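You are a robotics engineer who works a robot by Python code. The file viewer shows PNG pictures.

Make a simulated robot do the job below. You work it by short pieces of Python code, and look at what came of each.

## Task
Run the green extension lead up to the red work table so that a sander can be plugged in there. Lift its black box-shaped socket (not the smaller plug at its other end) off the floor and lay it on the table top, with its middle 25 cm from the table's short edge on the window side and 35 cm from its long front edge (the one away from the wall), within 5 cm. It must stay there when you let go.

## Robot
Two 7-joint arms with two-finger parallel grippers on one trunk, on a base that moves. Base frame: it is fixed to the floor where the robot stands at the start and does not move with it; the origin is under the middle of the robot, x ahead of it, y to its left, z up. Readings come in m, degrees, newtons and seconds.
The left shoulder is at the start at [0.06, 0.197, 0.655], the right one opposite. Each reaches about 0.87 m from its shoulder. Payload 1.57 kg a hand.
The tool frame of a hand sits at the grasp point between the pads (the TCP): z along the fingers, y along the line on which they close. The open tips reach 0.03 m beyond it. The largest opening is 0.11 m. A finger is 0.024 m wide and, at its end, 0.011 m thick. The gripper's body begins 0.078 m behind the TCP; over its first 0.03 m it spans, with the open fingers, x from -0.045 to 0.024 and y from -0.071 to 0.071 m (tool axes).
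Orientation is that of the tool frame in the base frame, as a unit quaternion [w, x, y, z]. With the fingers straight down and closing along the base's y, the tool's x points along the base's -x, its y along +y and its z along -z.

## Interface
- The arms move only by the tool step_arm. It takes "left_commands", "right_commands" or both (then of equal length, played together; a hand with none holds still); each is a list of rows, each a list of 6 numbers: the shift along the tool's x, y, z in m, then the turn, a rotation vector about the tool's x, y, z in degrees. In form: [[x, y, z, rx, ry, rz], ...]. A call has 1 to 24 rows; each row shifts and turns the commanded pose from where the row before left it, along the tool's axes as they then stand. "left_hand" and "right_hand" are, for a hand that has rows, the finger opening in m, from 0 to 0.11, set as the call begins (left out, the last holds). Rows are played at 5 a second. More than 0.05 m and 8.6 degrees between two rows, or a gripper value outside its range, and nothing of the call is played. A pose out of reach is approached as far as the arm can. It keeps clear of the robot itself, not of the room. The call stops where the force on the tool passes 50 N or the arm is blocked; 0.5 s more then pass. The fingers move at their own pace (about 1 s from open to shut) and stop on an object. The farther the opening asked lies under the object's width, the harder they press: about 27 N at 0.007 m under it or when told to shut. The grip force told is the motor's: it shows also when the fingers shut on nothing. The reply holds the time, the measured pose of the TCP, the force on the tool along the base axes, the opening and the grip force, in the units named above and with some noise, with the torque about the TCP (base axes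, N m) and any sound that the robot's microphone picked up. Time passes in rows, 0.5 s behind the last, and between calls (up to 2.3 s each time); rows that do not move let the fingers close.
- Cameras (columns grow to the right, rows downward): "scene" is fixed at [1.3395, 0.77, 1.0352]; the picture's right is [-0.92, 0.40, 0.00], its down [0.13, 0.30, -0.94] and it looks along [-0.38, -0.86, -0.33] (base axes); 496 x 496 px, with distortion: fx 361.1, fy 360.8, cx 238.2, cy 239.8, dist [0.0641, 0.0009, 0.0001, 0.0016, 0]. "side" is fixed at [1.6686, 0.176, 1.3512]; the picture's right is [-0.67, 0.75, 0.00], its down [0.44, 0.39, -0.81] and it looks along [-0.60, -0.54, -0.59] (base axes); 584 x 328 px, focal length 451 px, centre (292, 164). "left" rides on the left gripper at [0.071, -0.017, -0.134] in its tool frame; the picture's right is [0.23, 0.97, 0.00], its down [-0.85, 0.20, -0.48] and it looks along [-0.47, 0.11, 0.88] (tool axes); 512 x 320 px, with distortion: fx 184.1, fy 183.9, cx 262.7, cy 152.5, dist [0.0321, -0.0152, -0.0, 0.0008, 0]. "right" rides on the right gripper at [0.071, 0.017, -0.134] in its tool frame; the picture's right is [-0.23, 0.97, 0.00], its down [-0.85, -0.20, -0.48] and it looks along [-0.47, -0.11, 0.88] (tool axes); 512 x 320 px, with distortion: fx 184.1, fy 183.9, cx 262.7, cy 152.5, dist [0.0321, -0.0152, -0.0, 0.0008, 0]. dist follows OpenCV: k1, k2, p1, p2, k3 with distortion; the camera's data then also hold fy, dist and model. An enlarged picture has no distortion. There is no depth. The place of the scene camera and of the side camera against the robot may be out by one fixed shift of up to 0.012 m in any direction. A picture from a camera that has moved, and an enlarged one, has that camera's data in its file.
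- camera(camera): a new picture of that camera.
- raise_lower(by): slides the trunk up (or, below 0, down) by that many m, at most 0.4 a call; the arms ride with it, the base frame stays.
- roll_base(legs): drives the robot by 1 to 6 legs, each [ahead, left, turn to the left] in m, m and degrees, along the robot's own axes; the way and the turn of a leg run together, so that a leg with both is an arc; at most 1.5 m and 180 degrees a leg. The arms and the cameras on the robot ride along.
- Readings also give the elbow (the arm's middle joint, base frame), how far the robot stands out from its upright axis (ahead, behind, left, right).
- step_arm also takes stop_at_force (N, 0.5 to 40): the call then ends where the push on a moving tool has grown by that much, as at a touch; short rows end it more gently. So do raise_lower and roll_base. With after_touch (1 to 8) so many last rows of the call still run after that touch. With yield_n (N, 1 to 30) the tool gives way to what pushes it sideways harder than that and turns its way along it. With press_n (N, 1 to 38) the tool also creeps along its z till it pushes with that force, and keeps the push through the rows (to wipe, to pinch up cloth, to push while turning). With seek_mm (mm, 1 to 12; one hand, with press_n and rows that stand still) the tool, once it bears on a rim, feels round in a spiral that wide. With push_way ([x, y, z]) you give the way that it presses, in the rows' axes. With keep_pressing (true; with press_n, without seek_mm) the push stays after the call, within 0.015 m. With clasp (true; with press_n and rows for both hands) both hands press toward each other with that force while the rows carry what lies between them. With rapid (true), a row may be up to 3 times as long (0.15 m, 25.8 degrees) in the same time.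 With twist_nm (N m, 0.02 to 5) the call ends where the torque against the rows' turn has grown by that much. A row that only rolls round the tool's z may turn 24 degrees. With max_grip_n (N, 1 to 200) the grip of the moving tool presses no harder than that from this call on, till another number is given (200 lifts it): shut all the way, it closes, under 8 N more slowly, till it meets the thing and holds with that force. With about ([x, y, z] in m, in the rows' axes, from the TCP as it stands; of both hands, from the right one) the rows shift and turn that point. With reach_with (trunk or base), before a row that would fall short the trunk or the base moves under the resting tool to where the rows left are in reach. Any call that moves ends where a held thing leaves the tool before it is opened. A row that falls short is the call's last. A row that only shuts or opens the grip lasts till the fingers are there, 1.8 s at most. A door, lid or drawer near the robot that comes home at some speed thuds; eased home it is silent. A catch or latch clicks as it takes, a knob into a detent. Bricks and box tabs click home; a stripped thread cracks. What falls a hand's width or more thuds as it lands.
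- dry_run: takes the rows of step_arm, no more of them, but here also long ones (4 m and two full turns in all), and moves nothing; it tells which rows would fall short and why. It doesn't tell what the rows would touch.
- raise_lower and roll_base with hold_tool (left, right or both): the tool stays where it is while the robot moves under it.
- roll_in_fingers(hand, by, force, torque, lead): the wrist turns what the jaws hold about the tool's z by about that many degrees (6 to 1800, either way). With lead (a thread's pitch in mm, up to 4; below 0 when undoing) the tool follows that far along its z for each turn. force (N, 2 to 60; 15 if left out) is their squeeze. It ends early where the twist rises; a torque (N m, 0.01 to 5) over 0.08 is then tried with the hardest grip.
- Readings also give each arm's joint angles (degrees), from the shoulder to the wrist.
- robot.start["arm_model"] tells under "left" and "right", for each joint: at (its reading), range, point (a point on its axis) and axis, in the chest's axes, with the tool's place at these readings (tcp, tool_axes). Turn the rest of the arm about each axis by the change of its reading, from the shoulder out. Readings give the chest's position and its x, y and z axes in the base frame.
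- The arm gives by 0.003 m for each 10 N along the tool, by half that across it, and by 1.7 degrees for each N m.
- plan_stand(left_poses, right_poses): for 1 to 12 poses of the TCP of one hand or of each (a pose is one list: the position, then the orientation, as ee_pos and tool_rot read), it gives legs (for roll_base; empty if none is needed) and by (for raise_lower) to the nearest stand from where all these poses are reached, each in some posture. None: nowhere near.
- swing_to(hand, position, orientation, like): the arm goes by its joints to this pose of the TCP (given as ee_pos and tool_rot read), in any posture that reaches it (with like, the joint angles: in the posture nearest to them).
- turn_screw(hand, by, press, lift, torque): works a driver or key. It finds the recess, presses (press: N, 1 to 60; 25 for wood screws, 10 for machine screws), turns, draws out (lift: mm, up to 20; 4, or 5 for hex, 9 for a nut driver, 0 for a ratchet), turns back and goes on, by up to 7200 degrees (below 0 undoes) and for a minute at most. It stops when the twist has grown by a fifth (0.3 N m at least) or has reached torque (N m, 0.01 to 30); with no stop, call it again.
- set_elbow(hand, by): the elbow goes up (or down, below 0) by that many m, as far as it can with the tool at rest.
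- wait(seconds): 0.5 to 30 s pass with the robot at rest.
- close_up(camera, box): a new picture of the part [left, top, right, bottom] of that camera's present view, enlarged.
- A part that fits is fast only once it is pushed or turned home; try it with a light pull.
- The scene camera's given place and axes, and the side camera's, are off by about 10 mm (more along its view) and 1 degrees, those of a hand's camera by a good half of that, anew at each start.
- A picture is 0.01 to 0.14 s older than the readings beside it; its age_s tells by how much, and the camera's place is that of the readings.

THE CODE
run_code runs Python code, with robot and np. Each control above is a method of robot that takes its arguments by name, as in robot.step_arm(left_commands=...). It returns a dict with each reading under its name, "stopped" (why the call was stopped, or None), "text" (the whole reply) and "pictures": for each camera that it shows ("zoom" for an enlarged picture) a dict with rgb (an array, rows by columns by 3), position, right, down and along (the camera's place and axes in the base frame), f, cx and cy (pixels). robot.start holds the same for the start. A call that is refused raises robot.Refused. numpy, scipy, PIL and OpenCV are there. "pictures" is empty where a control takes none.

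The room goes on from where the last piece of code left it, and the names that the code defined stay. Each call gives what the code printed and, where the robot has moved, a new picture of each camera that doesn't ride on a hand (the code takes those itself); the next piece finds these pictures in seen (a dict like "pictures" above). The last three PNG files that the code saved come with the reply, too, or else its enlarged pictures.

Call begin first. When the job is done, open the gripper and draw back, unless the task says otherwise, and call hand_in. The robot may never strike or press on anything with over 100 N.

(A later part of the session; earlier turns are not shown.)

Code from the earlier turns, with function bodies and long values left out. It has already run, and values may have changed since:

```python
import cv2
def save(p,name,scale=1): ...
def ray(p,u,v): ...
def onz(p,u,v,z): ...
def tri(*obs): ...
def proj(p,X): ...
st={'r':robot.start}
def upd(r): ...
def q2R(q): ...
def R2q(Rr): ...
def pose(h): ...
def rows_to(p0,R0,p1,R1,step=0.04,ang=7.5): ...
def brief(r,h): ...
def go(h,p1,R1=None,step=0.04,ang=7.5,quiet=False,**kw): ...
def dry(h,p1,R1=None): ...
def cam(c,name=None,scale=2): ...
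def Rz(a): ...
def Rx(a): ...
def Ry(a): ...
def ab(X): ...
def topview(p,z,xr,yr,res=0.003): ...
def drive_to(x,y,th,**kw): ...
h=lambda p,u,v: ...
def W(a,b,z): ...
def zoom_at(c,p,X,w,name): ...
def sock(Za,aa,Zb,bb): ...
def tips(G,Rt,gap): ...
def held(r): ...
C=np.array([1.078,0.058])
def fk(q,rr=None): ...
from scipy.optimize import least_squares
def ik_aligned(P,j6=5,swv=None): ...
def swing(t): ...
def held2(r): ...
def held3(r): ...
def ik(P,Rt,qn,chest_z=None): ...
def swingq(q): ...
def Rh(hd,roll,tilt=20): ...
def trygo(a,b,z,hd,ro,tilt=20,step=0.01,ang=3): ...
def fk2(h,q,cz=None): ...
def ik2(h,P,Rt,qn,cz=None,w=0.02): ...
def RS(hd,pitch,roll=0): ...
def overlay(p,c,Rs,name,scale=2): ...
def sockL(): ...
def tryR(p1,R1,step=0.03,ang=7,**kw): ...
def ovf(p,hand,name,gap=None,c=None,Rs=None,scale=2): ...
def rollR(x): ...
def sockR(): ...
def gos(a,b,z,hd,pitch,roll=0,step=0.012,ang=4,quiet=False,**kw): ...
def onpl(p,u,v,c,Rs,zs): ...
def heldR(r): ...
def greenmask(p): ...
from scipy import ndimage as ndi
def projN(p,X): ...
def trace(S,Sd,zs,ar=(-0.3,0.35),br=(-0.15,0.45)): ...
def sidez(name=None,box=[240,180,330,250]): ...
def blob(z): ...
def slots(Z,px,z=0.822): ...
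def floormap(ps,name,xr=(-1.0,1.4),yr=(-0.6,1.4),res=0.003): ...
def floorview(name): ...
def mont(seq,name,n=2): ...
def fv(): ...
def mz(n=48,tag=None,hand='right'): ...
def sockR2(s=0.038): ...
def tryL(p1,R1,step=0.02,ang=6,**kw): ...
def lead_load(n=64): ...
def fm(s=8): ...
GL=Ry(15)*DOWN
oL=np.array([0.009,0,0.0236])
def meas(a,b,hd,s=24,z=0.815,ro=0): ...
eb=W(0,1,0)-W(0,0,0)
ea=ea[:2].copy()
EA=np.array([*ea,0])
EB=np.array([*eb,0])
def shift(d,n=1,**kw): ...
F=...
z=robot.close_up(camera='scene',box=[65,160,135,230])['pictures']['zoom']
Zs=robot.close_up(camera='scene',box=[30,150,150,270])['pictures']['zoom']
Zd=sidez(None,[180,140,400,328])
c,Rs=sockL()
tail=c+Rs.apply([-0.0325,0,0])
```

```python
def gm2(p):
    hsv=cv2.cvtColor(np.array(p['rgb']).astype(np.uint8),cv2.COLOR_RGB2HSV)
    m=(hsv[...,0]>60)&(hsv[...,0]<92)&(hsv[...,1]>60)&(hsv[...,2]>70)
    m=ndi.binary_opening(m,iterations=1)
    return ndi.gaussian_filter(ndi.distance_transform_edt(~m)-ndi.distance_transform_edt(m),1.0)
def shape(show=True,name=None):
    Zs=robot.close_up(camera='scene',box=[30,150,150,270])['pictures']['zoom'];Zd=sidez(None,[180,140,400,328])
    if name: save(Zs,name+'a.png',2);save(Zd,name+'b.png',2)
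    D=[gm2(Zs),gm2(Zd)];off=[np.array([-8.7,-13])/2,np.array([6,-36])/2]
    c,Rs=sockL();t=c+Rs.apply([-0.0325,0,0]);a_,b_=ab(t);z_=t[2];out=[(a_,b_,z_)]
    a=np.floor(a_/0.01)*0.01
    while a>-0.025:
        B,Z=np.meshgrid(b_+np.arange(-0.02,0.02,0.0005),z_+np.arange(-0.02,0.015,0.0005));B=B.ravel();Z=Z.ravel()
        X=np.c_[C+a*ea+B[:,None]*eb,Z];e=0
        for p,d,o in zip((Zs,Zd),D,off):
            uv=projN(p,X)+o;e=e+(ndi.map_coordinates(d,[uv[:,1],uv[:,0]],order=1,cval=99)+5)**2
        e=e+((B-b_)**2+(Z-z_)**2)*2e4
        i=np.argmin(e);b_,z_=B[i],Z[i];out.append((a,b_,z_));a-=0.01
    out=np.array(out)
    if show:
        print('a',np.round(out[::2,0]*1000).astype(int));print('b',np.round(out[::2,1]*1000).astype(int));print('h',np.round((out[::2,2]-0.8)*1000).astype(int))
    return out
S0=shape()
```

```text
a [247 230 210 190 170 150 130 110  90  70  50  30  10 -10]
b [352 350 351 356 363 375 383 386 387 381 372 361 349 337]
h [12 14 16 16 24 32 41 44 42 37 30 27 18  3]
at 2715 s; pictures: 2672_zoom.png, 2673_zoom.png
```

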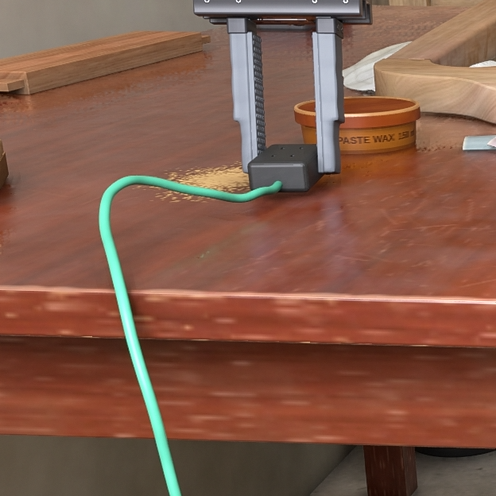

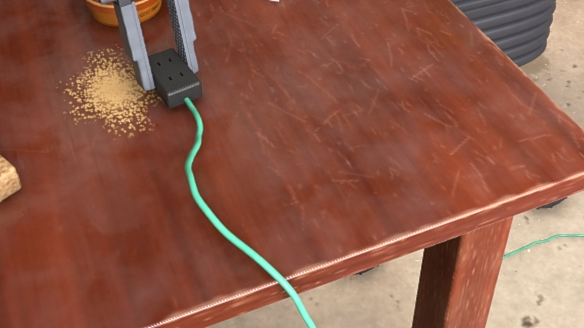

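```python
def dirab(hd): return np.array([np.cos(np.radians(hd+114.9)),np.sin(np.radians(hd+114.9))])
def goj(ja,jb,hd,z=0.8145,ro=0,pitch=0,step=0.003,ang=2):
    a,b=np.array([ja,jb])+0.085*dirab(hd)*np.cos(np.radians(pitch));return gos(a,b,z,hd,pitch,ro,step=step,ang=ang,quiet=True)
def rep(n=60,tag=''):
    M=[];F=[]
    for i in range(n):
        r=upd(robot.wait(seconds=0.5));M.append(r['left_moment']);F.append(r['left_mean force'])
    M=np.mean(M,0);F=np.mean(F,0);p,R_=pose('left');c,Rs=sockL();Mb=Rs.inv().apply(M+np.cross(p-c,F))
    S=shape(False);k=np.argmax(S[:,2])
    print(tag,'c',np.round(ab(c),3),'hd %.0f'%Rs.as_euler('ZYX',degrees=True)[0],'Fa %.2f Fb %.2f Fz %.2f'%(F@EA,F@EB,F[2]),'M',np.round(Mb,3),'apex',np.round((S[k]-[0,0,0.8])*1000).astype(int),'cross b %.3f'%S[np.argmin(abs(S[:,0])),1],'gap',r['left_finger_gap']);return F,Mb,S
J0=np.array(ab(sockL()[0]))-0.085*dirab(-105.6);print(J0)
for hd in [-106,-116,-128,-142,-128,-118]:
    ok=goj(*J0,hd)
    if not ok: break
    rep(60)
S=shape(True,'h')
```

```text
[0.1947 0.3433]
 c [0.279 0.357] hd -106 Fa -0.12 Fb 0.06 Fz -0.40 M [ 0.     0.011 -0.004] apex [110 387  46] cross b 0.340 gap 0.039
 c [0.279 0.342] hd -116 Fa -0.19 Fb -0.02 Fz -0.46 M [ 0.005  0.015 -0.002] apex [110 386  44] cross b 0.342 gap 0.039
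 c [0.278 0.323] hd -128 Fa -0.31 Fb -0.01 Fz -0.44 M [0.002 0.015 0.019] apex [110 386  41] cross b 0.343 gap 0.039
 c [0.269 0.305] hd -142 Fa -0.36 Fb -0.12 Fz -0.43 M [0.004 0.014 0.023] apex [110 388  39] cross b 0.343 gap 0.039
 c [0.278 0.324] hd -128 Fa -0.29 Fb -0.10 Fz -0.40 M [0.005 0.009 0.018] apex [120 385  40] cross b 0.343 gap 0.039
 c [0.28  0.337] hd -118 Fa -0.27 Fb -0.01 Fz -0.44 M [ 0.007  0.011 -0.   ] apex [110 386  42] cross b 0.343 gap 0.039
a [247 230 210 190 170 150 130 110  90  70  50  30  10 -10]
b [339 343 346 354 363 375 383 386 386 380 371 359 348 337]
h [15 14 17 17 24 32 39 42 39 34 29 24 17  2]
at 2908 s; pictures: scene, side, ha.png, hb.png
```

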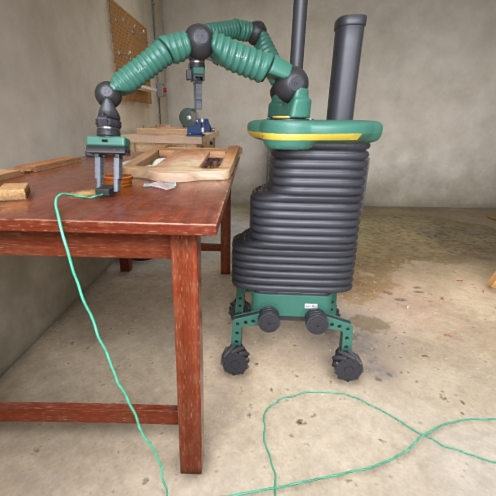

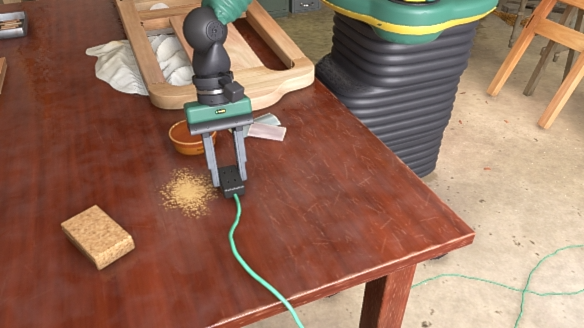

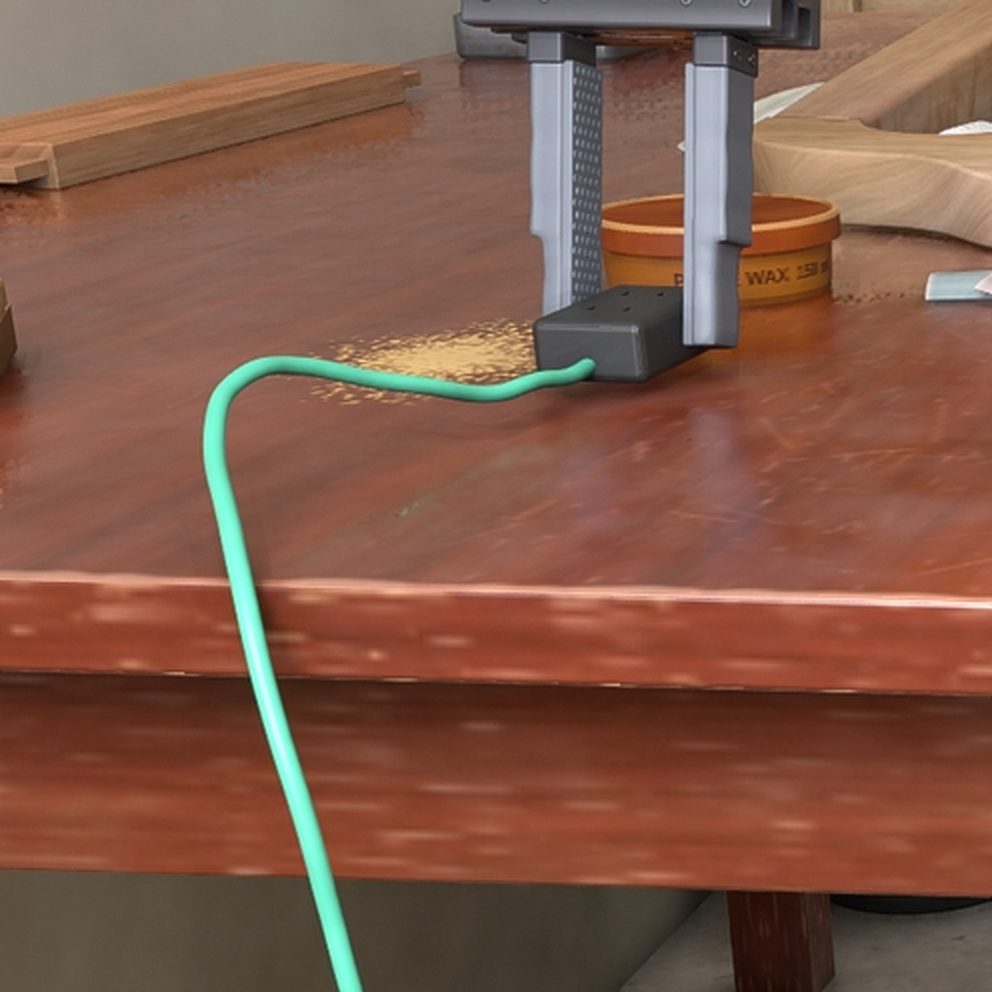

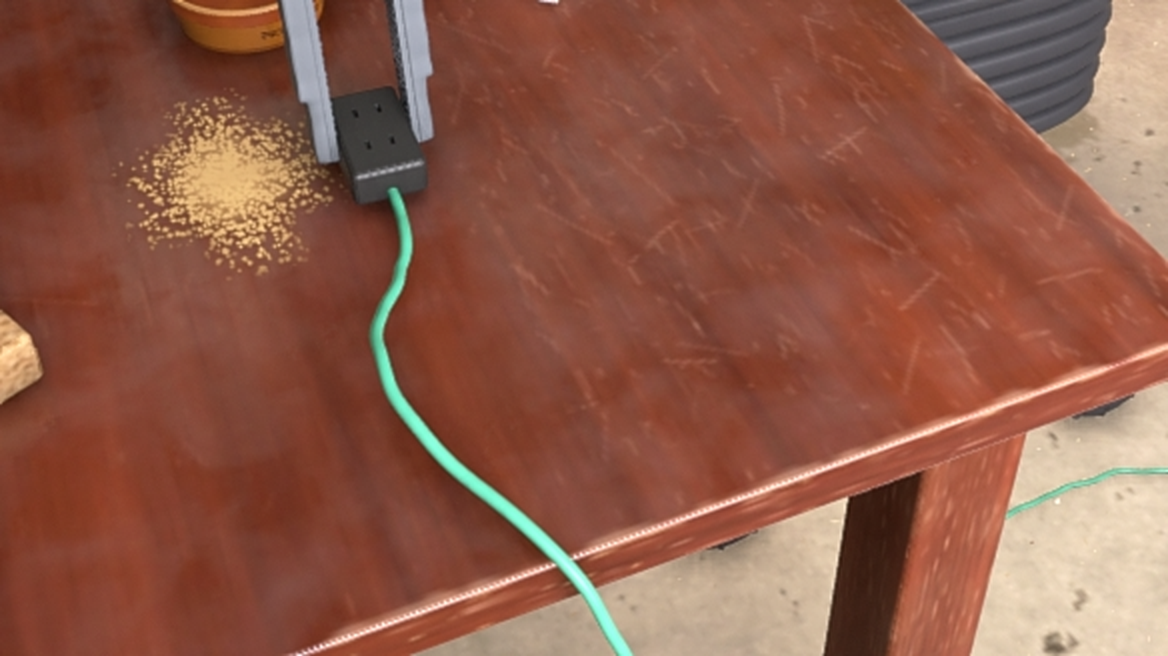

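```python
am=robot.start['arm_model']['left']
print([(j['at'],j['range']) for j in am['joints']] if 'joints' in am else am)
ok=goj(J0[0]-0.006,J0[1],-116);print(ok);rep(60)
for ro in [-10,-20,-30]:
    ok=goj(J0[0]-0.006,J0[1]-0.02,-125,z=0.8145+0.0005*abs(ro),ro=ro)
    if not ok: break
    rep(60,str(ro))
```

```text
{'at': [-16.64, 61.84, -1.53, 88.56, 2.69, 29.55, 13.58], 'range': [[-129.0, 129.0], [-18.0, 155.0], [-147.0, 147.0], [2.0, 147.0], [-164.0, 164.0], [-115.0, 115.0], [-172.0, 172.0]], 'point': [[0.0586, 0.1978, -0.0991], [0.0583, 0.1979, 0.0009], [0.1369, 0.1744, 0.0451], [0.3367, 0.1157, 0.117], [0.414, 0.0953, 0.0488], [0.5157, 0.0707, -0.1338], [0.5159, 0.0706, -0.2038]], 'axis': [[-0.0026, 0.0011, 1.0], [0.2863, 0.9581, -0.0003], [-0.8435, 0.2519, -0.4744], [0.2741, 0.9614, 0.0232], [-0.483, 0.1168, 0.8678], [0.2348, 0.972, -0.0002], [-0.0042, 0.0012, 1.0]], 'slides': [False, False, False, False, False, False, False], 'tcp': [0.5167, 0.0704, -0.3768], 'tool_axes': [[-1.0, 0.0, -0.0042], [0.0, 1.0, -0.0012], [0.0042, -0.0012, -1.0]]}
True
 c [0.274 0.344] hd -116 Fa -0.11 Fb 0.01 Fz -0.43 M [0.005 0.013 0.002] apex [110 390  46] cross b 0.339 gap 0.039
-10 c [0.272 0.308] hd -125 Fa -0.14 Fb 0.02 Fz -0.54 M [-0.003  0.012  0.001] apex [110 380  43] cross b 0.343 gap 0.039
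-20 c [0.272 0.307] hd -125 Fa -0.13 Fb -0.06 Fz -0.42 M [0.003 0.013 0.002] apex [120 380  40] cross b 0.343 gap 0.039
left hand would fall short: row 2 (row 2: the arm is stretched; short by 0.004 m and 5.0 degrees; no clear posture reaches the last pose from here; it does with the base 0.1 m ahead and 0.0 to the left; it does with the tool turned by [1.0, -26.0, -15.0] degrees about the base axes; with reach_with the robot looks for a place from which the rows are in reach)
at 3005 s; pictures: scene, side, 3188_zoom.png, 3251_zoom.png, 3252_zoom.png
```

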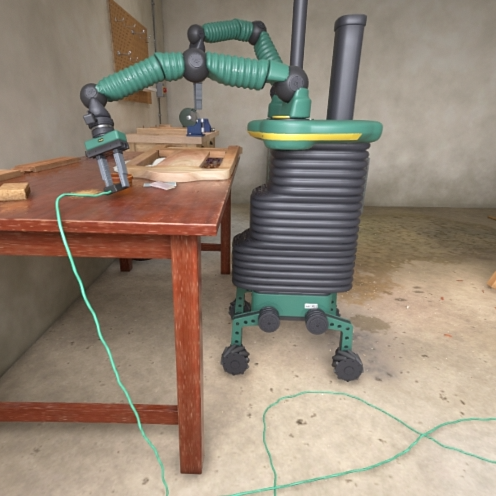

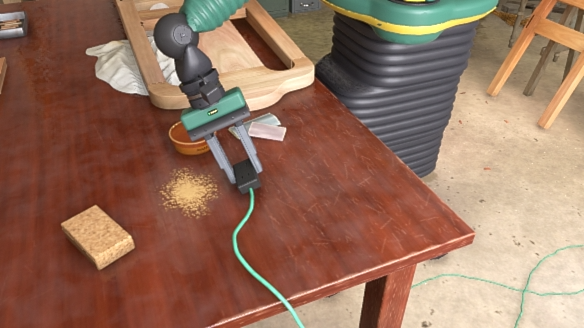

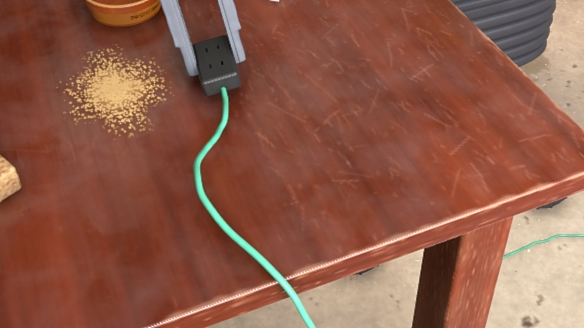

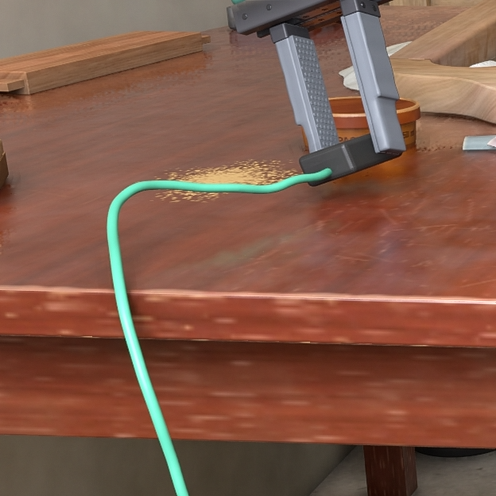

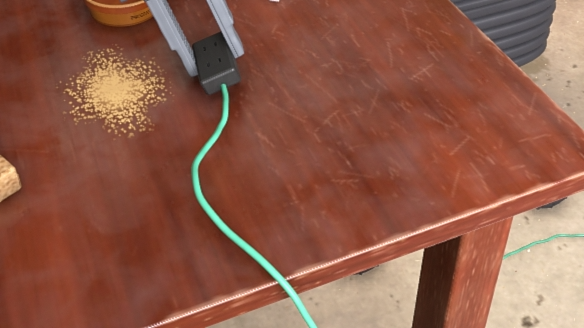

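```python
for d in [0.010,0.014,0.018]:
    ok=goj(J0[0]-d,J0[1]-0.02,-125,z=0.8225,ro=-20)
    if not ok: break
    rep(80,'-20')
ok=goj(J0[0]-0.018,J0[1]-0.02,-125,z=0.8145,ro=0);rep(80,'0')
S=shape(True,'h')
```

```text
-20 c [0.269 0.309] hd -125 Fa -0.04 Fb -0.07 Fz -0.46 M [0.009 0.008 0.003] apex [110 385  41] cross b 0.344 gap 0.039
-20 c [0.264 0.309] hd -125 Fa -0.09 Fb 0.02 Fz -0.38 M [0.006 0.016 0.004] apex [110 383  41] cross b 0.345 gap 0.039
-20 c [0.262 0.308] hd -125 Fa -0.07 Fb -0.02 Fz -0.43 M [0.008 0.009 0.005] apex [100 382  42] cross b 0.345 gap 0.039
0 c [0.26  0.308] hd -125 Fa -0.09 Fb 0.04 Fz -0.47 M [0.005 0.016 0.002] apex [100 377  47] cross b 0.345 gap 0.039
a [228 210 190 170 150 130 110  90  70  50  30  10 -10]
b [314 319 326 338 352 366 375 379 378 371 362 351 339]
h [13 14 16 19 28 39 46 46 42 32 27 18  4]
at 3173 s; pictures: scene, side, ha.png, hb.png
```

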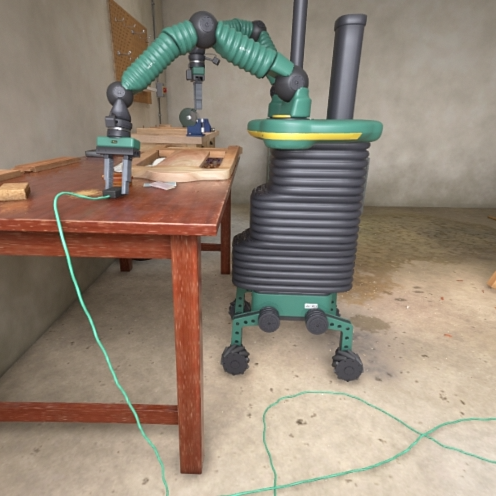

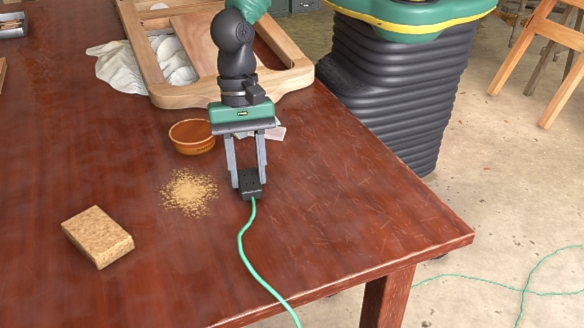

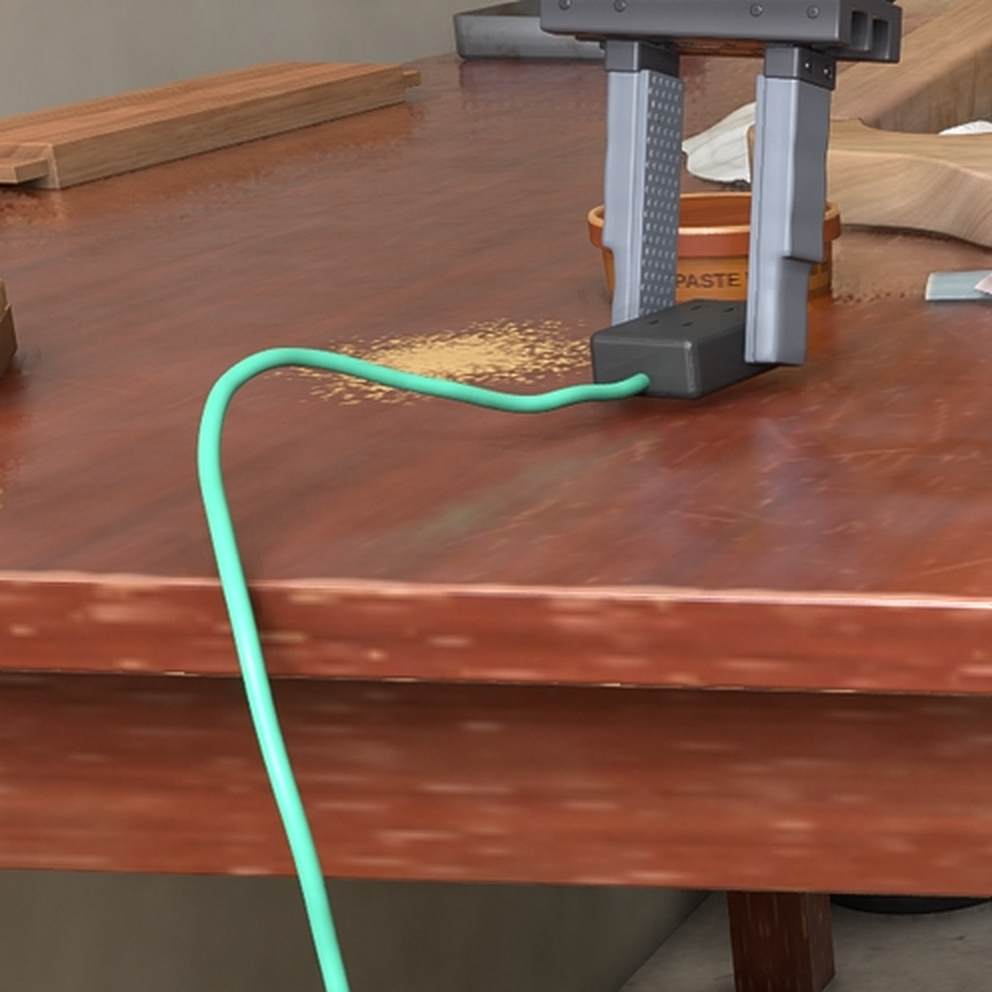

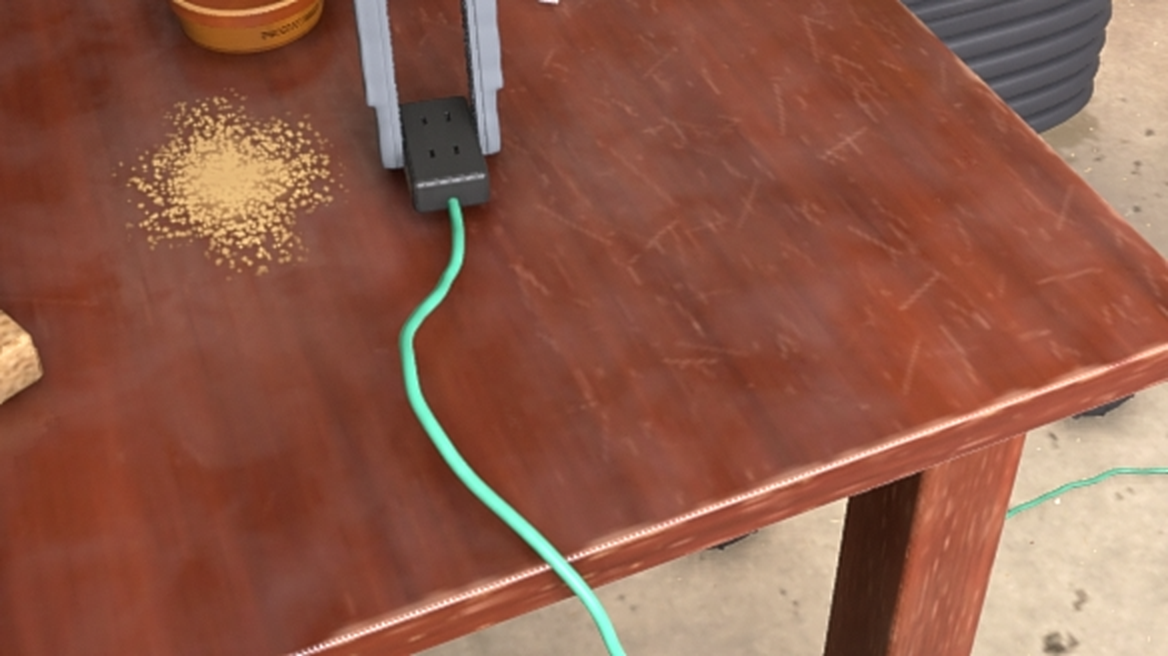

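```python
def gor(cb,rad,ang,dh=-3,**kw):
    # joint-0 point at distance rad from the crossing (0,cb), chord turned by ang (neg = toward the front edge)
    ja,jb=rad*np.cos(np.radians(ang)),cb+rad*np.sin(np.radians(ang));return goj(ja,jb,-114.9+ang+dh,**kw)
print(gor(0.345,0.186,-14));print(gor(0.345,0.215,-20));print(gor(0.345,0.205,-22))
for rad in [0.196,0.190,0.184,0.178]:
    ok=gor(0.345,rad,-22)
    if not ok: break
    rep(80,str(rad))
S=shape(True,'h')
```

```text
True
True
True
0.196 c [0.258 0.235] hd -141 Fa -0.25 Fb 0.07 Fz -0.40 M [-0.     0.008  0.006] apex [120 342  42] cross b 0.338 gap 0.039
0.19 c [0.254 0.238] hd -140 Fa -0.14 Fb 0.16 Fz -0.35 M [-0.005  0.011  0.002] apex [120 346  45] cross b 0.338 gap 0.039
0.184 c [0.248 0.24 ] hd -140 Fa -0.11 Fb 0.03 Fz -0.43 M [0.002 0.016 0.001] apex [110 353  48] cross b 0.338 gap 0.039
0.178 c [0.241 0.243] hd -140 Fa -0.09 Fb -0.01 Fz -0.38 M [-0.002  0.017 -0.   ] apex [110 347  49] cross b 0.337 gap 0.039
a [212 200 180 160 140 120 100  80  60  40  20   0 -20]
b [257 266 278 299 323 342 352 357 356 352 345 338 331]
h [ 15  14  17  21  34  46  49  44  37  29  20   5 -17]
at 3347 s; pictures: scene, side, ha.png, hb.png
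```

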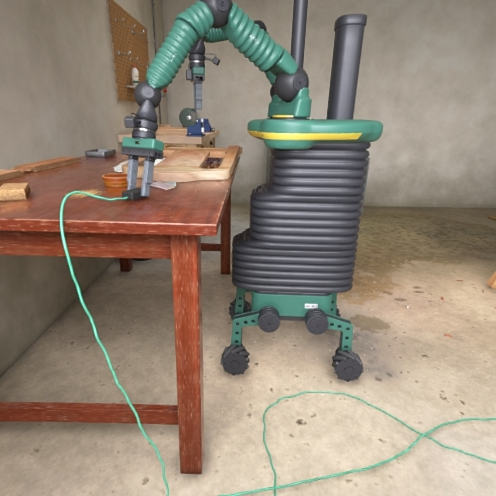

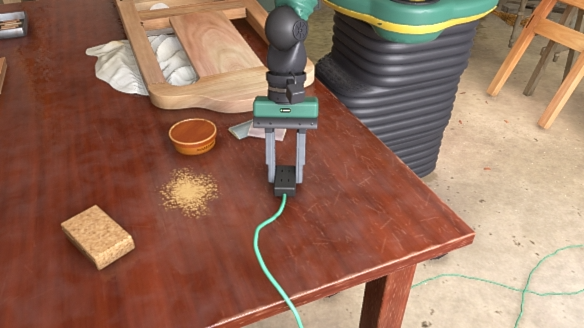

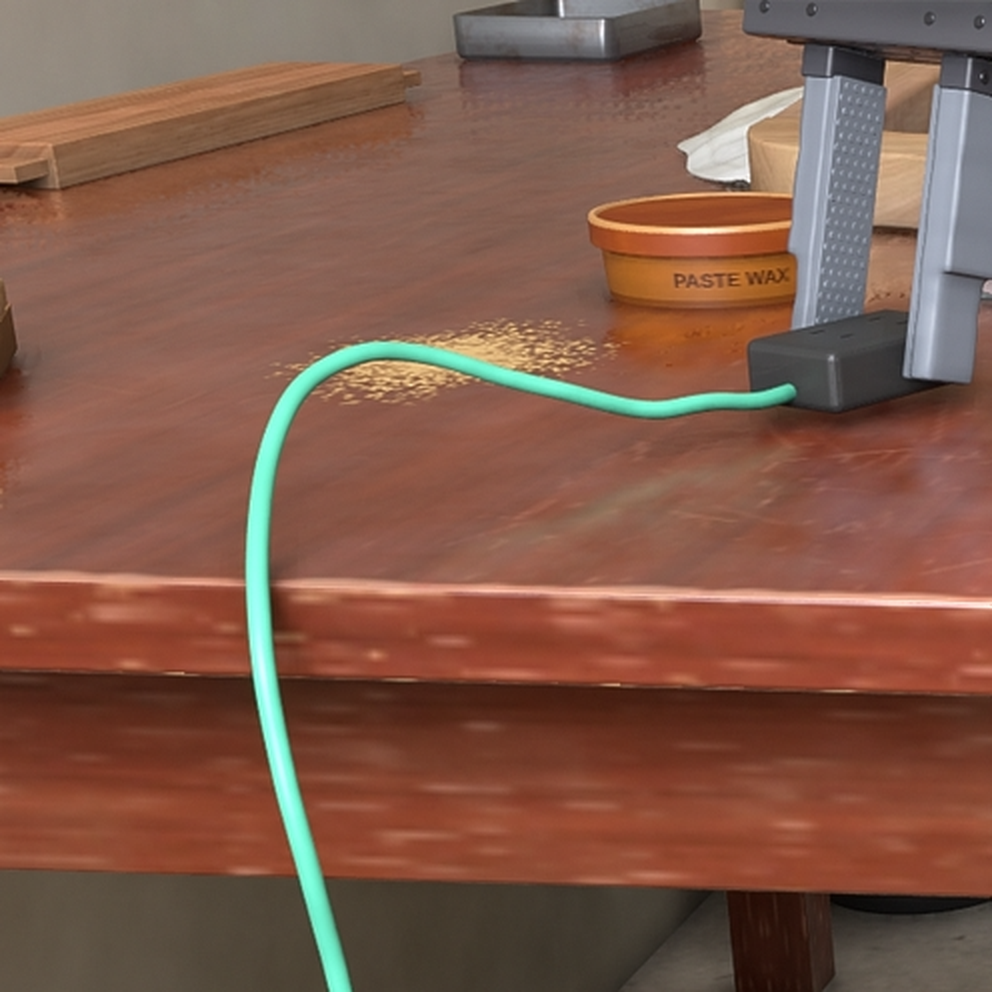

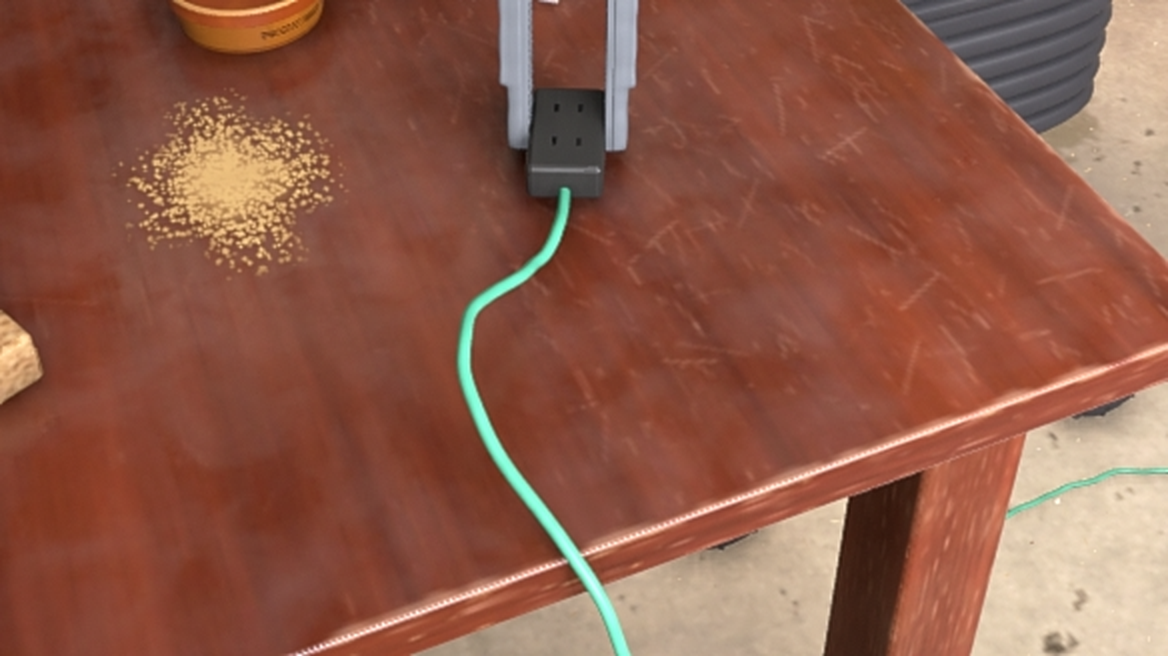

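```python
r=st['r'];print(r['left_joint angles'],r['chest position'],ab(r['left_elbow']),r['left_elbow'])
```

```text
[24.6, 48.5, -5.9, 95.6, -11.1, 24.3, -132.3] [0.534, -0.4835, 1.1229] [0.4198 0.0278] [0.9265, -0.3345, 1.3055]
at 3347 s; pictures: none, as the robot has not moved
```

```python
def tp(a,b,z,hd,pitch=0,ro=0):
    Rs=RS(hd,pitch,ro);return W(a,b,z)+Rs.apply(oL),Rs*GL
def info(q,cz=None):
    p,R_,pts=fk2('left',q,cz);Rs=R_*GL.inv();c=p-Rs.apply(oL);j0=c+Rs.apply([-0.085,0,0])
    return 'c %s z %.3f ypr %s j0 %s z %.3f elbow %s z %.2f'%(np.round(ab(c),3),c[2],np.round(Rs.as_euler('ZYX',degrees=True)),np.round(ab(j0),3),j0[2],np.round(ab(pts[3]),2),pts[3][2])
q0=np.array(st['r']['left_joint angles']);print(info(q0))
for (a,b,hd) in [(0.265,0.35,-115),(0.31,0.36,-112),(0.17,0.30,-112),(0.17,0.25,-115)]:
  for cz in [1.123,1.22]:
    P,Rt=tp(a,b,0.814,hd)
    q,e=ik2('left',P,Rt,np.array([25,70,-30,45,150,-55,85.]),cz);print((a,b,hd),cz,np.round(q),round(e,2),info(q,cz))
```

```text
c [0.241 0.241] z 0.816 ypr [-140.    0.    0.] j0 [0.164 0.277] z 0.816 elbow [0.42 0.03] z 1.30
(0.265, 0.35, -115) 1.123 [ 20.  68.   1.  53. 161. -55.  82.] 0.0 c [0.265 0.35 ] z 0.814 ypr [-115.    0.   -0.] j0 [0.18 0.35] z 0.814 elbow [0.42 0.08] z 1.20
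(0.265, 0.35, -115) 1.22 [ 20.  83.   0.  43. 161. -51.  83.] 0.01 c [0.265 0.35 ] z 0.814 ypr [-115.    0.    0.] j0 [0.18 0.35] z 0.814 elbow [0.42 0.09] z 1.23
(0.31, 0.36, -112) 1.123 [ 16.  69.   1.  53. 161. -57.  89.] 0.0 c [0.31 0.36] z 0.814 ypr [-112.    0.   -0.] j0 [0.225 0.356] z 0.814 elbow [0.45 0.09] z 1.20
(0.31, 0.36, -112) 1.22 [ 15.  83.   0.  43. 161. -53.  90.] 0.01 c [0.31 0.36] z 0.814 ypr [-112.    0.    0.] j0 [0.225 0.356] z 0.814 elbow [0.45 0.1 ] z 1.22
(0.17, 0.3, -112) 1.123 [ 31.  67.   1.  55. 161. -52.  75.] 0.01 c [0.17 0.3 ] z 0.814 ypr [-112.    0.   -0.] j0 [0.085 0.296] z 0.814 elbow [0.37 0.06] z 1.21
(0.17, 0.3, -112) 1.22 [ 30.  81.   0.  46. 161. -47.  76.] 0.01 c [0.17 0.3 ] z 0.814 ypr [-112.    0.   -0.] j0 [0.085 0.296] z 0.814 elbow [0.37 0.07] z 1.23
(0.17, 0.25, -115) 1.123 [ 33.  58.  -1.  75. 161. -41.  72.] 0.01 c [0.17 0.25] z 0.814 ypr [-115.    0.   -0.] j0 [0.085 0.25 ] z 0.814 elbow [0.38 0.04] z 1.26
(0.17, 0.25, -115) 1.22 [ 32.  72.  -2.  68. 161. -34.  74.] 0.01 c [0.17 0.25] z 0.814 ypr [-115.    0.   -0.] j0 [0.085 0.25 ] z 0.814 elbow [0.37 0.06] z 1.28
at 3347 s; pictures: none, as the robot has not moved
```

```python
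def f_(x):
    q=np.array([x[0],x[1],0,x[2],0,0,0.]);p,R_,_=fk2('left',q);c=p+R_.apply([0,0,0.025]);return c-W(0.10,0.225,0.945)
s=least_squares(f_,[35,40,95]);qs=np.array([s.x[0],s.x[1],0,s.x[2],0,0,0.]);print(np.round(qs,1),s.fun,fk2('left',qs)[1].apply([0,0,1]))
def qq(j5,j6,j7): q=qs.copy();q[4:]=[j5,j6,j7];return q
path=[qq(0,12,j) for j in [-130,-95,-60,-25,10,45,80]]+[qq(0,-12,80)]+[qq(j,-12,80) for j in [32,64,96,128,158]]
X=W(0,0.33,0.8)
for q in path:
    p,R_,pts=fk2('left',q);Rs=R_*GL.inv();c=p-Rs.apply(oL);j0=c+Rs.apply([-0.085,0,0]);d=X-j0
    print(np.round(q),info(q),'| len %.3f off-axis %.0f'%(np.linalg.norm(d),np.degrees(np.arccos(d@R_.apply([0,0,1])/np.linalg.norm(d)))))
```

```text
[ 45.8  33.6   0.  106.    0.    0.    0. ] [-0. -0.  0.] [ 0.6089  0.2181 -0.7627]
[  46.   34.    0.  106.    0.   12. -130.] c [0.13  0.192] z 0.914 ypr [-112.    4.   21.] j0 [0.046 0.188] z 0.920 elbow [ 0.38 -0.06] z 1.36 | len 0.191 off-axis 28
[ 46.  34.   0. 106.   0.  12. -95.] c [0.131 0.191] z 0.913 ypr [-82. -11.  29.] j0 [0.061 0.145] z 0.897 elbow [ 0.38 -0.06] z 1.36 | len 0.218 off-axis 39
[ 46.  34.   0. 106.   0.  12. -60.] c [0.132 0.19 ] z 0.913 ypr [-50. -27.  27.] j0 [0.099 0.122] z 0.874 elbow [ 0.38 -0.06] z 1.36 | len 0.242 off-axis 46
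[ 46.  34.   0. 106.   0.  12. -25.] c [0.133 0.19 ] z 0.912 ypr [-12. -40.  15.] j0 [0.147 0.126] z 0.858 elbow [ 0.38 -0.06] z 1.36 | len 0.258 off-axis 49
[ 46.  34.   0. 106.   0.  12.  10.] c [0.134 0.191] z 0.912 ypr [ 33. -43.  -7.] j0 [0.187 0.158] z 0.854 elbow [ 0.38 -0.06] z 1.36 | len 0.260 off-axis 50
[ 46.  34.   0. 106.   0.  12.  45.] c [0.135 0.192] z 0.912 ypr [ 75. -33. -24.] j0 [0.205 0.204] z 0.866 elbow [ 0.38 -0.06] z 1.36 | len 0.249 off-axis 47
[ 46.  34.   0. 106.   0.  12.  80.] c [0.135 0.194] z 0.913 ypr [108. -18. -29.] j0 [0.194 0.249] z 0.887 elbow [ 0.38 -0.06] z 1.36 | len 0.227 off-axis 42
[ 46.  34.   0. 106.   0. -12.  80.] c [0.075 0.254] z 0.985 ypr [116. -17. -55.] j0 [0.126 0.317] z 0.960 elbow [ 0.38 -0.06] z 1.36 | len 0.204 off-axis 31
[ 46.  34.   0. 106.  32. -12.  80.] c [0.057 0.229] z 0.980 ypr [140.   3. -48.] j0 [0.08  0.311] z 0.984 elbow [ 0.38 -0.06] z 1.36 | len 0.202 off-axis 30
[ 46.  34.   0. 106.  64. -12.  80.] c [0.054 0.203] z 0.966 ypr [167.  18. -34.] j0 [0.037 0.282] z 0.992 elbow [ 0.38 -0.06] z 1.36 | len 0.201 off-axis 31
[ 46.  34.   0. 106.  96. -12.  80.] c [0.065 0.182] z 0.947 ypr [-161.   24.  -13.] j0 [0.011 0.238] z 0.981 elbow [ 0.38 -0.06] z 1.36 | len 0.204 off-axis 33
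[ 46.  34.   0. 106. 128. -12.  80.] c [0.088 0.173] z 0.928 ypr [-129.   18.    8.] j0 [0.009 0.192] z 0.955 elbow [ 0.38 -0.06] z 1.36 | len 0.207 off-axis 35
[ 46.  34.   0. 106. 158. -12.  80.] c [0.113 0.179] z 0.917 ypr [-103.    4.   22.] j0 [0.03  0.161] z 0.923 elbow [ 0.38 -0.06] z 1.36 | len 0.211 off-axis 37
at 3347 s; pictures: none, as the robot has not moved
```

```python
def qfix(j5,j6,j7,T=(0.105,0.24,0.94)):
    def f_(x):
        q=np.array([x[0],x[1],0,x[2],j5,j6,j7]);p,R_,_=fk2('left',q);Rs=R_*GL.inv();return p-Rs.apply(oL)-W(*T)
    s=least_squares(f_,[45,35,105]);return np.array([s.x[0],s.x[1],0,s.x[2],j5,j6,j7])
path=[qfix(0,9,j) for j in [-130,-100,-70,-40,-10,20,50,80]]+[qfix(0,-9,80)]+[qfix(j,-9,80) for j in [30,60,90,120,150]]
for q in path:
    p,R_,pts=fk2('left',q);Rs=R_*GL.inv();c=p-Rs.apply(oL);j0=c+Rs.apply([-0.085,0,0]);d=X-j0
    print(np.round(q),info(q),'| len %.3f off-axis %.0f'%(np.linalg.norm(d),np.degrees(np.arccos(d@R_.apply([0,0,1])/np.linalg.norm(d)))))
print(gos(0.20,0.245,0.88,-130,-5,5,step=0.008,ang=3))
p,R_,_=fk2('left',path[0]);print(tryL(p,R_,step=0.008,ang=3))
z=robot.close_up(camera='scene',box=[0,100,250,350])['pictures']['zoom'];save(z,'sc.png',2)
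```

```text
[  44.   36.    0.  100.    0.    9. -130.] c [0.105 0.24 ] z 0.940 ypr [-113.    8.   27.] j0 [0.021 0.238] z 0.953 elbow [ 0.38 -0.05] z 1.35 | len 0.180 off-axis 17
[  44.   36.    0.   99.    0.    9. -100.] c [0.105 0.24 ] z 0.940 ypr [-89.  -7.  35.] j0 [0.029 0.203] z 0.930 elbow [ 0.38 -0.05] z 1.35 | len 0.185 off-axis 21
[ 44.  36.   0.  99.   0.   9. -70.] c [0.105 0.24 ] z 0.940 ypr [-64. -24.  37.] j0 [0.056 0.18 ] z 0.906 elbow [ 0.38 -0.05] z 1.35 | len 0.192 off-axis 26
[ 44.  36.   0.  99.   0.   9. -40.] c [0.105 0.24 ] z 0.940 ypr [-36. -40.  29.] j0 [0.093 0.176] z 0.885 elbow [ 0.38 -0.05] z 1.35 | len 0.199 off-axis 30
[ 44.  36.   0.  99.   0.   9. -10.] c [0.105 0.24 ] z 0.940 ypr [  3. -50.   9.] j0 [0.131 0.192] z 0.875 elbow [ 0.38 -0.05] z 1.35 | len 0.204 off-axis 33
[45. 36.  0. 99.  0.  9. 20.] c [0.105 0.24 ] z 0.940 ypr [ 48. -48. -17.] j0 [0.16  0.223] z 0.877 elbow [ 0.38 -0.05] z 1.35 | len 0.207 off-axis 34
[45. 36.  0. 99.  0.  9. 50.] c [0.105 0.24 ] z 0.940 ypr [ 83. -35. -33.] j0 [0.171 0.262] z 0.891 elbow [ 0.38 -0.05] z 1.35 | len 0.206 off-axis 33
[45. 36.  0. 99.  0.  9. 80.] c [0.105 0.24 ] z 0.940 ypr [110. -18. -37.] j0 [0.163 0.297] z 0.914 elbow [ 0.38 -0.05] z 1.35 | len 0.201 off-axis 31
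[ 45.  35.   0. 109.   0.  -9.  80.] c [0.105 0.24 ] z 0.940 ypr [113. -17. -47.] j0 [0.16 0.3 ] z 0.915 elbow [ 0.38 -0.05] z 1.36 | len 0.199 off-axis 29
[ 43.  35.   0. 108.  30.  -9.  80.] c [0.105 0.24 ] z 0.940 ypr [134.  -0. -43.] j0 [0.135 0.319] z 0.940 elbow [ 0.39 -0.05] z 1.36 | len 0.195 off-axis 26
[ 41.  35.   0. 107.  60.  -9.  80.] c [0.105 0.24 ] z 0.940 ypr [158.  14. -32.] j0 [0.101 0.322] z 0.961 elbow [ 0.39 -0.04] z 1.36 | len 0.190 off-axis 23
[ 41.  36.   0. 104.  90.  -9.  80.] c [0.105 0.24 ] z 0.940 ypr [-173.   23.  -14.] j0 [0.064 0.306] z 0.974 elbow [ 0.39 -0.04] z 1.36 | len 0.187 off-axis 21
[ 41.  36.   0. 102. 120.  -9.  80.] c [0.105 0.24 ] z 0.940 ypr [-142.   23.    7.] j0 [0.035 0.275] z 0.973 elbow [ 0.39 -0.04] z 1.35 | len 0.185 off-axis 20
[ 42.  36.   0. 100. 150.  -9.  80.] c [0.105 0.24 ] z 0.940 ypr [-113.   12.   25.] j0 [0.022 0.237] z 0.957 elbow [ 0.38 -0.04] z 1.35 | len 0.184 off-axis 20
t 3349.9 stopped None | left [1.2065, -0.234, 0.9025] [-0.036, 0.891, 0.419, 0.174] F [-0.5, -0.3, -0.4] gap 0.039 grip 26.7 J [24.9, 41.4, -9.5, 96.2, -9.9, 25.6, -126.5] elbow [0.9023, -0.3325, 1.3366]
True
t 3353.3 stopped None | left [1.2371, -0.1437, 0.9596] [0.084, 0.787, 0.536, 0.293] F [0.8, -0.4, 0.3] gap 0.039 grip 27.4 J [45.6, 35.6, 1.2, 100.0, -2.0, 8.7, -128.4] elbow [0.8716, -0.261, 1.3572]
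True
at 3353 s; pictures: scene, side, sc.png
```

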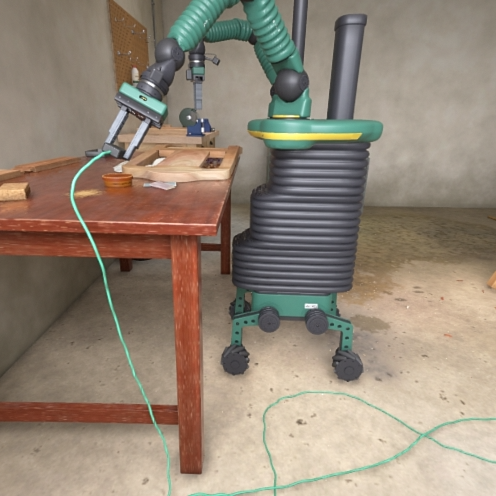

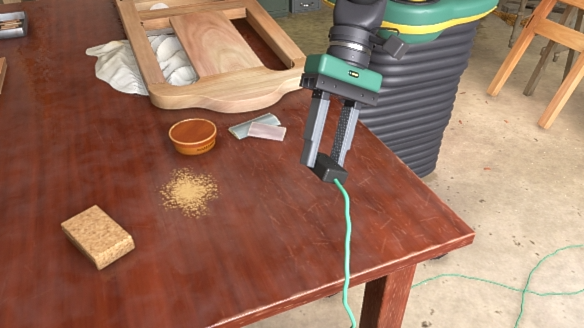

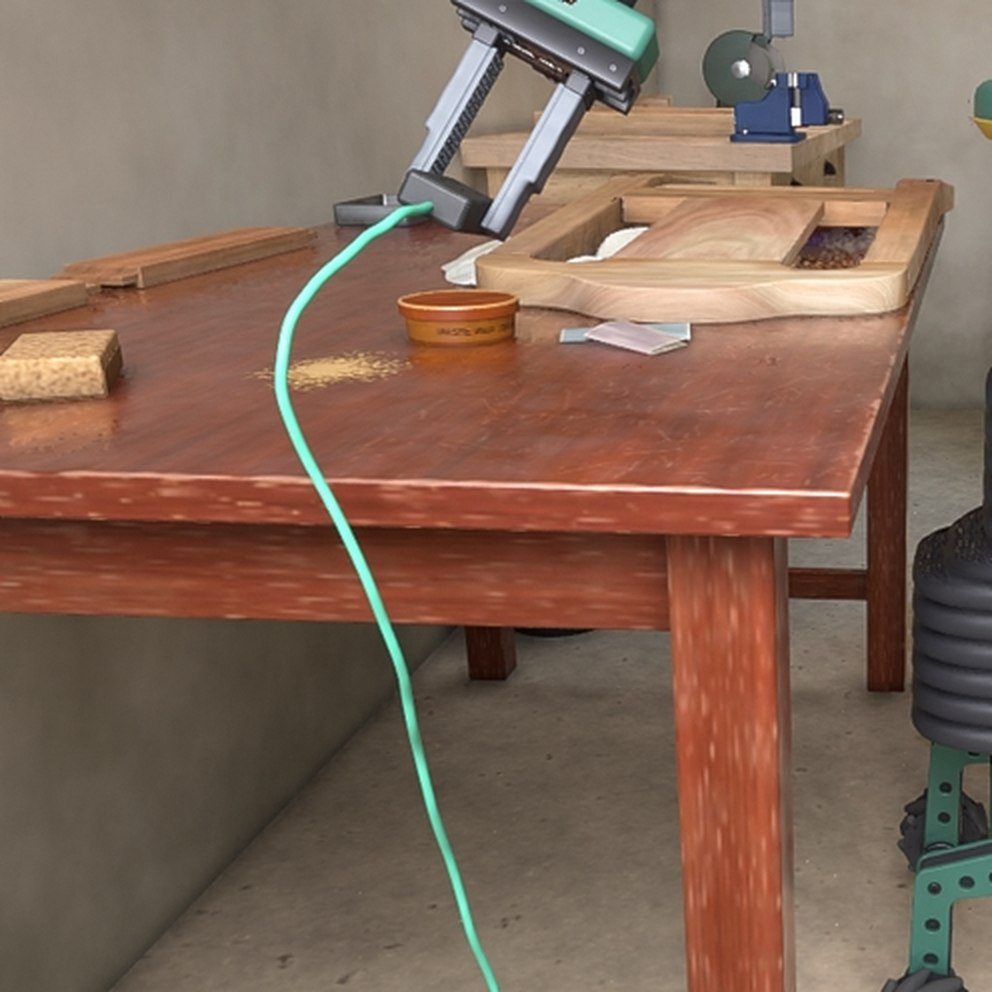

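```python
def R2q(R_):
    x,y,z,w=R_.as_quat();return [float(w),float(x),float(y),float(z)]
def sw(q):
    p,R_,_=fk2('left',q)
    r=upd(robot.swing_to(hand='left',position=[float(v) for v in p],orientation=R2q(R_),like=[float(v) for v in q]))
    print(r['t'],r['stopped'],r['left_joint angles'],r['left_finger_gap'],r['left_force'],r['chest position'][2]);return held(r) and np.abs(np.array(r['left_joint angles'])-q).max()<20
ims=[]
for q in path[1:5]:
    ok=sw(q);ims.append(robot.close_up(camera='scene',box=[0,80,250,330])['pictures']['zoom']['rgb'])
    if not ok: break
from PIL import Image
def sheet(ims,name,n=2):
    ims=list(ims)
    while len(ims)%n: ims.append(np.zeros_like(ims[0]))
    Image.fromarray(np.vstack([np.hstack(ims[i:i+n]) for i in range(0,len(ims),n)]).astype(np.uint8)).save(name)
sheet(ims,'sheet.png')
```

```text
3354.4 None [43.4, 35.5, -1.3, 99.5, 5.0, 9.4, -104.4] 0.039 [0.0, 0.8, -0.8] 1.1214
3355.7 None [44.6, 36.0, 0.4, 99.4, -1.8, 9.0, -68.3] 0.039 [-0.1, 0.4, -1.6] 1.1218
3357.0 None [44.8, 36.0, 0.4, 98.9, 0.4, 9.5, -40.7] 0.0391 [0.8, -0.2, -0.3] 1.1213
3358.9 None [44.1, 35.6, -0.8, 99.5, 4.3, 9.0, -14.4] 0.0391 [0.3, 1.1, -0.8] 1.1213
at 3359 s; pictures: scene, side, sheet.png
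```

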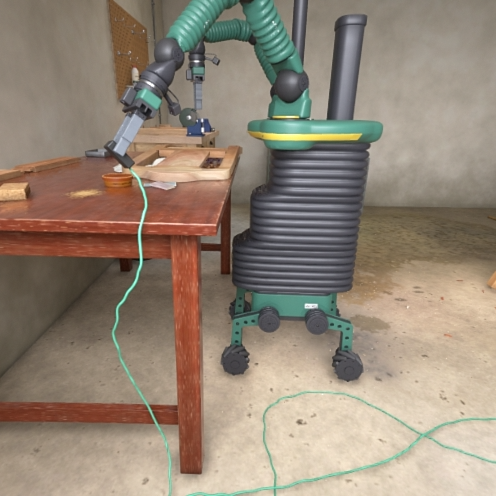

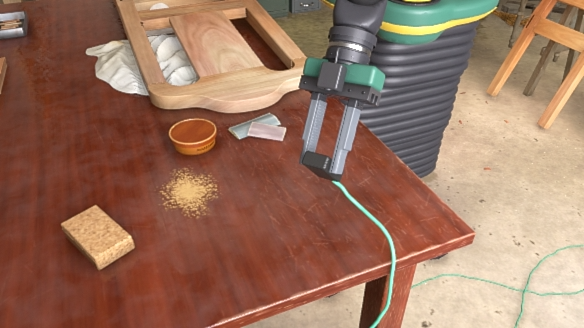

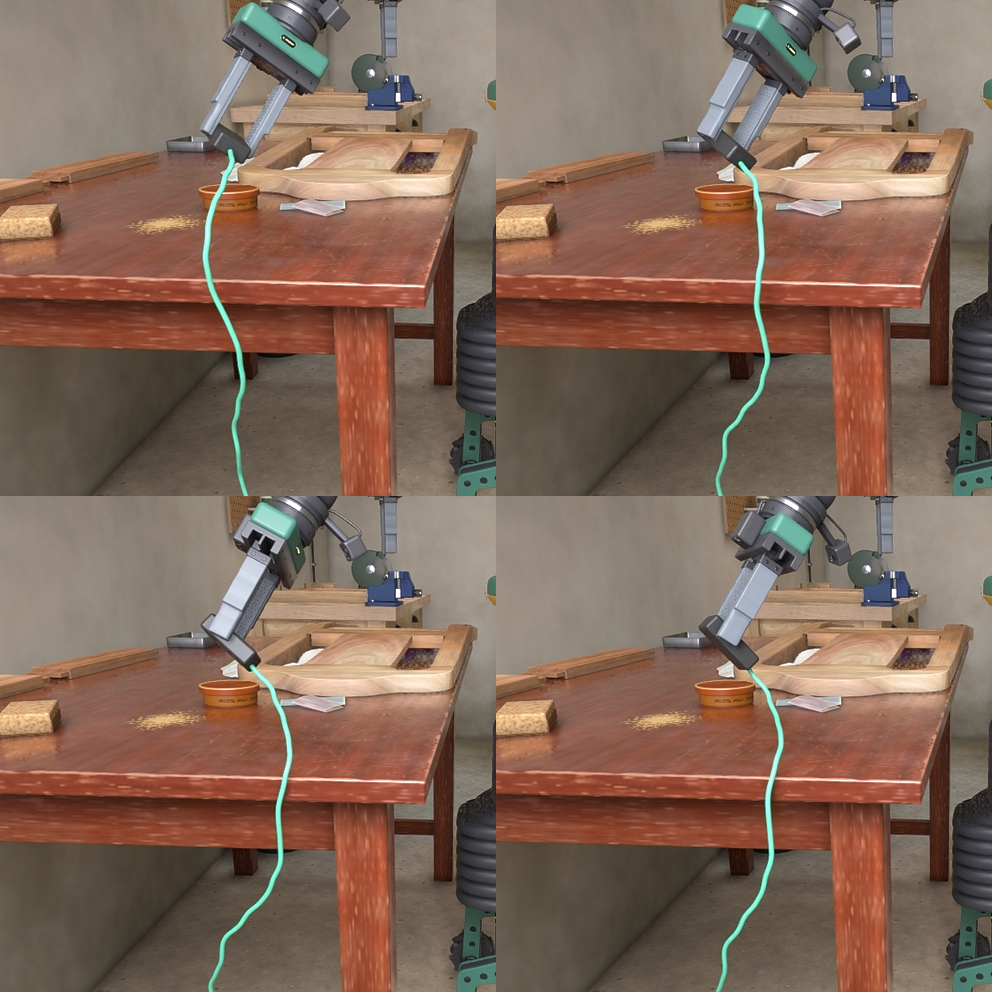

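```python
ims=[]
for q in path[5:9]:
    ok=sw(q);ims.append(robot.close_up(camera='scene',box=[0,80,416,496])['pictures']['zoom']['rgb'])
    if not ok: break
sheet(ims,'sheet.png')
```

```text
3360.0 None [43.7, 35.7, -1.5, 99.3, 6.0, 9.3, 14.1] 0.0391 [0.0, 1.5, -0.8] 1.121
3361.4 None [44.2, 35.8, -0.8, 99.6, 3.5, 8.8, 46.6] 0.0392 [0.0, 1.7, -0.4] 1.1217
3362.7 None [44.3, 35.8, -0.8, 99.6, 4.0, 9.2, 76.1] 0.0392 [0.0, 0.3, -0.7] 1.1223
3364.0 None [47.0, 35.0, 2.5, 108.3, 4.0, -8.5, 74.9] 0.0392 [0.3, 0.6, -0.1] 1.1223
at 3364 s; pictures: scene, side, sheet.png
```

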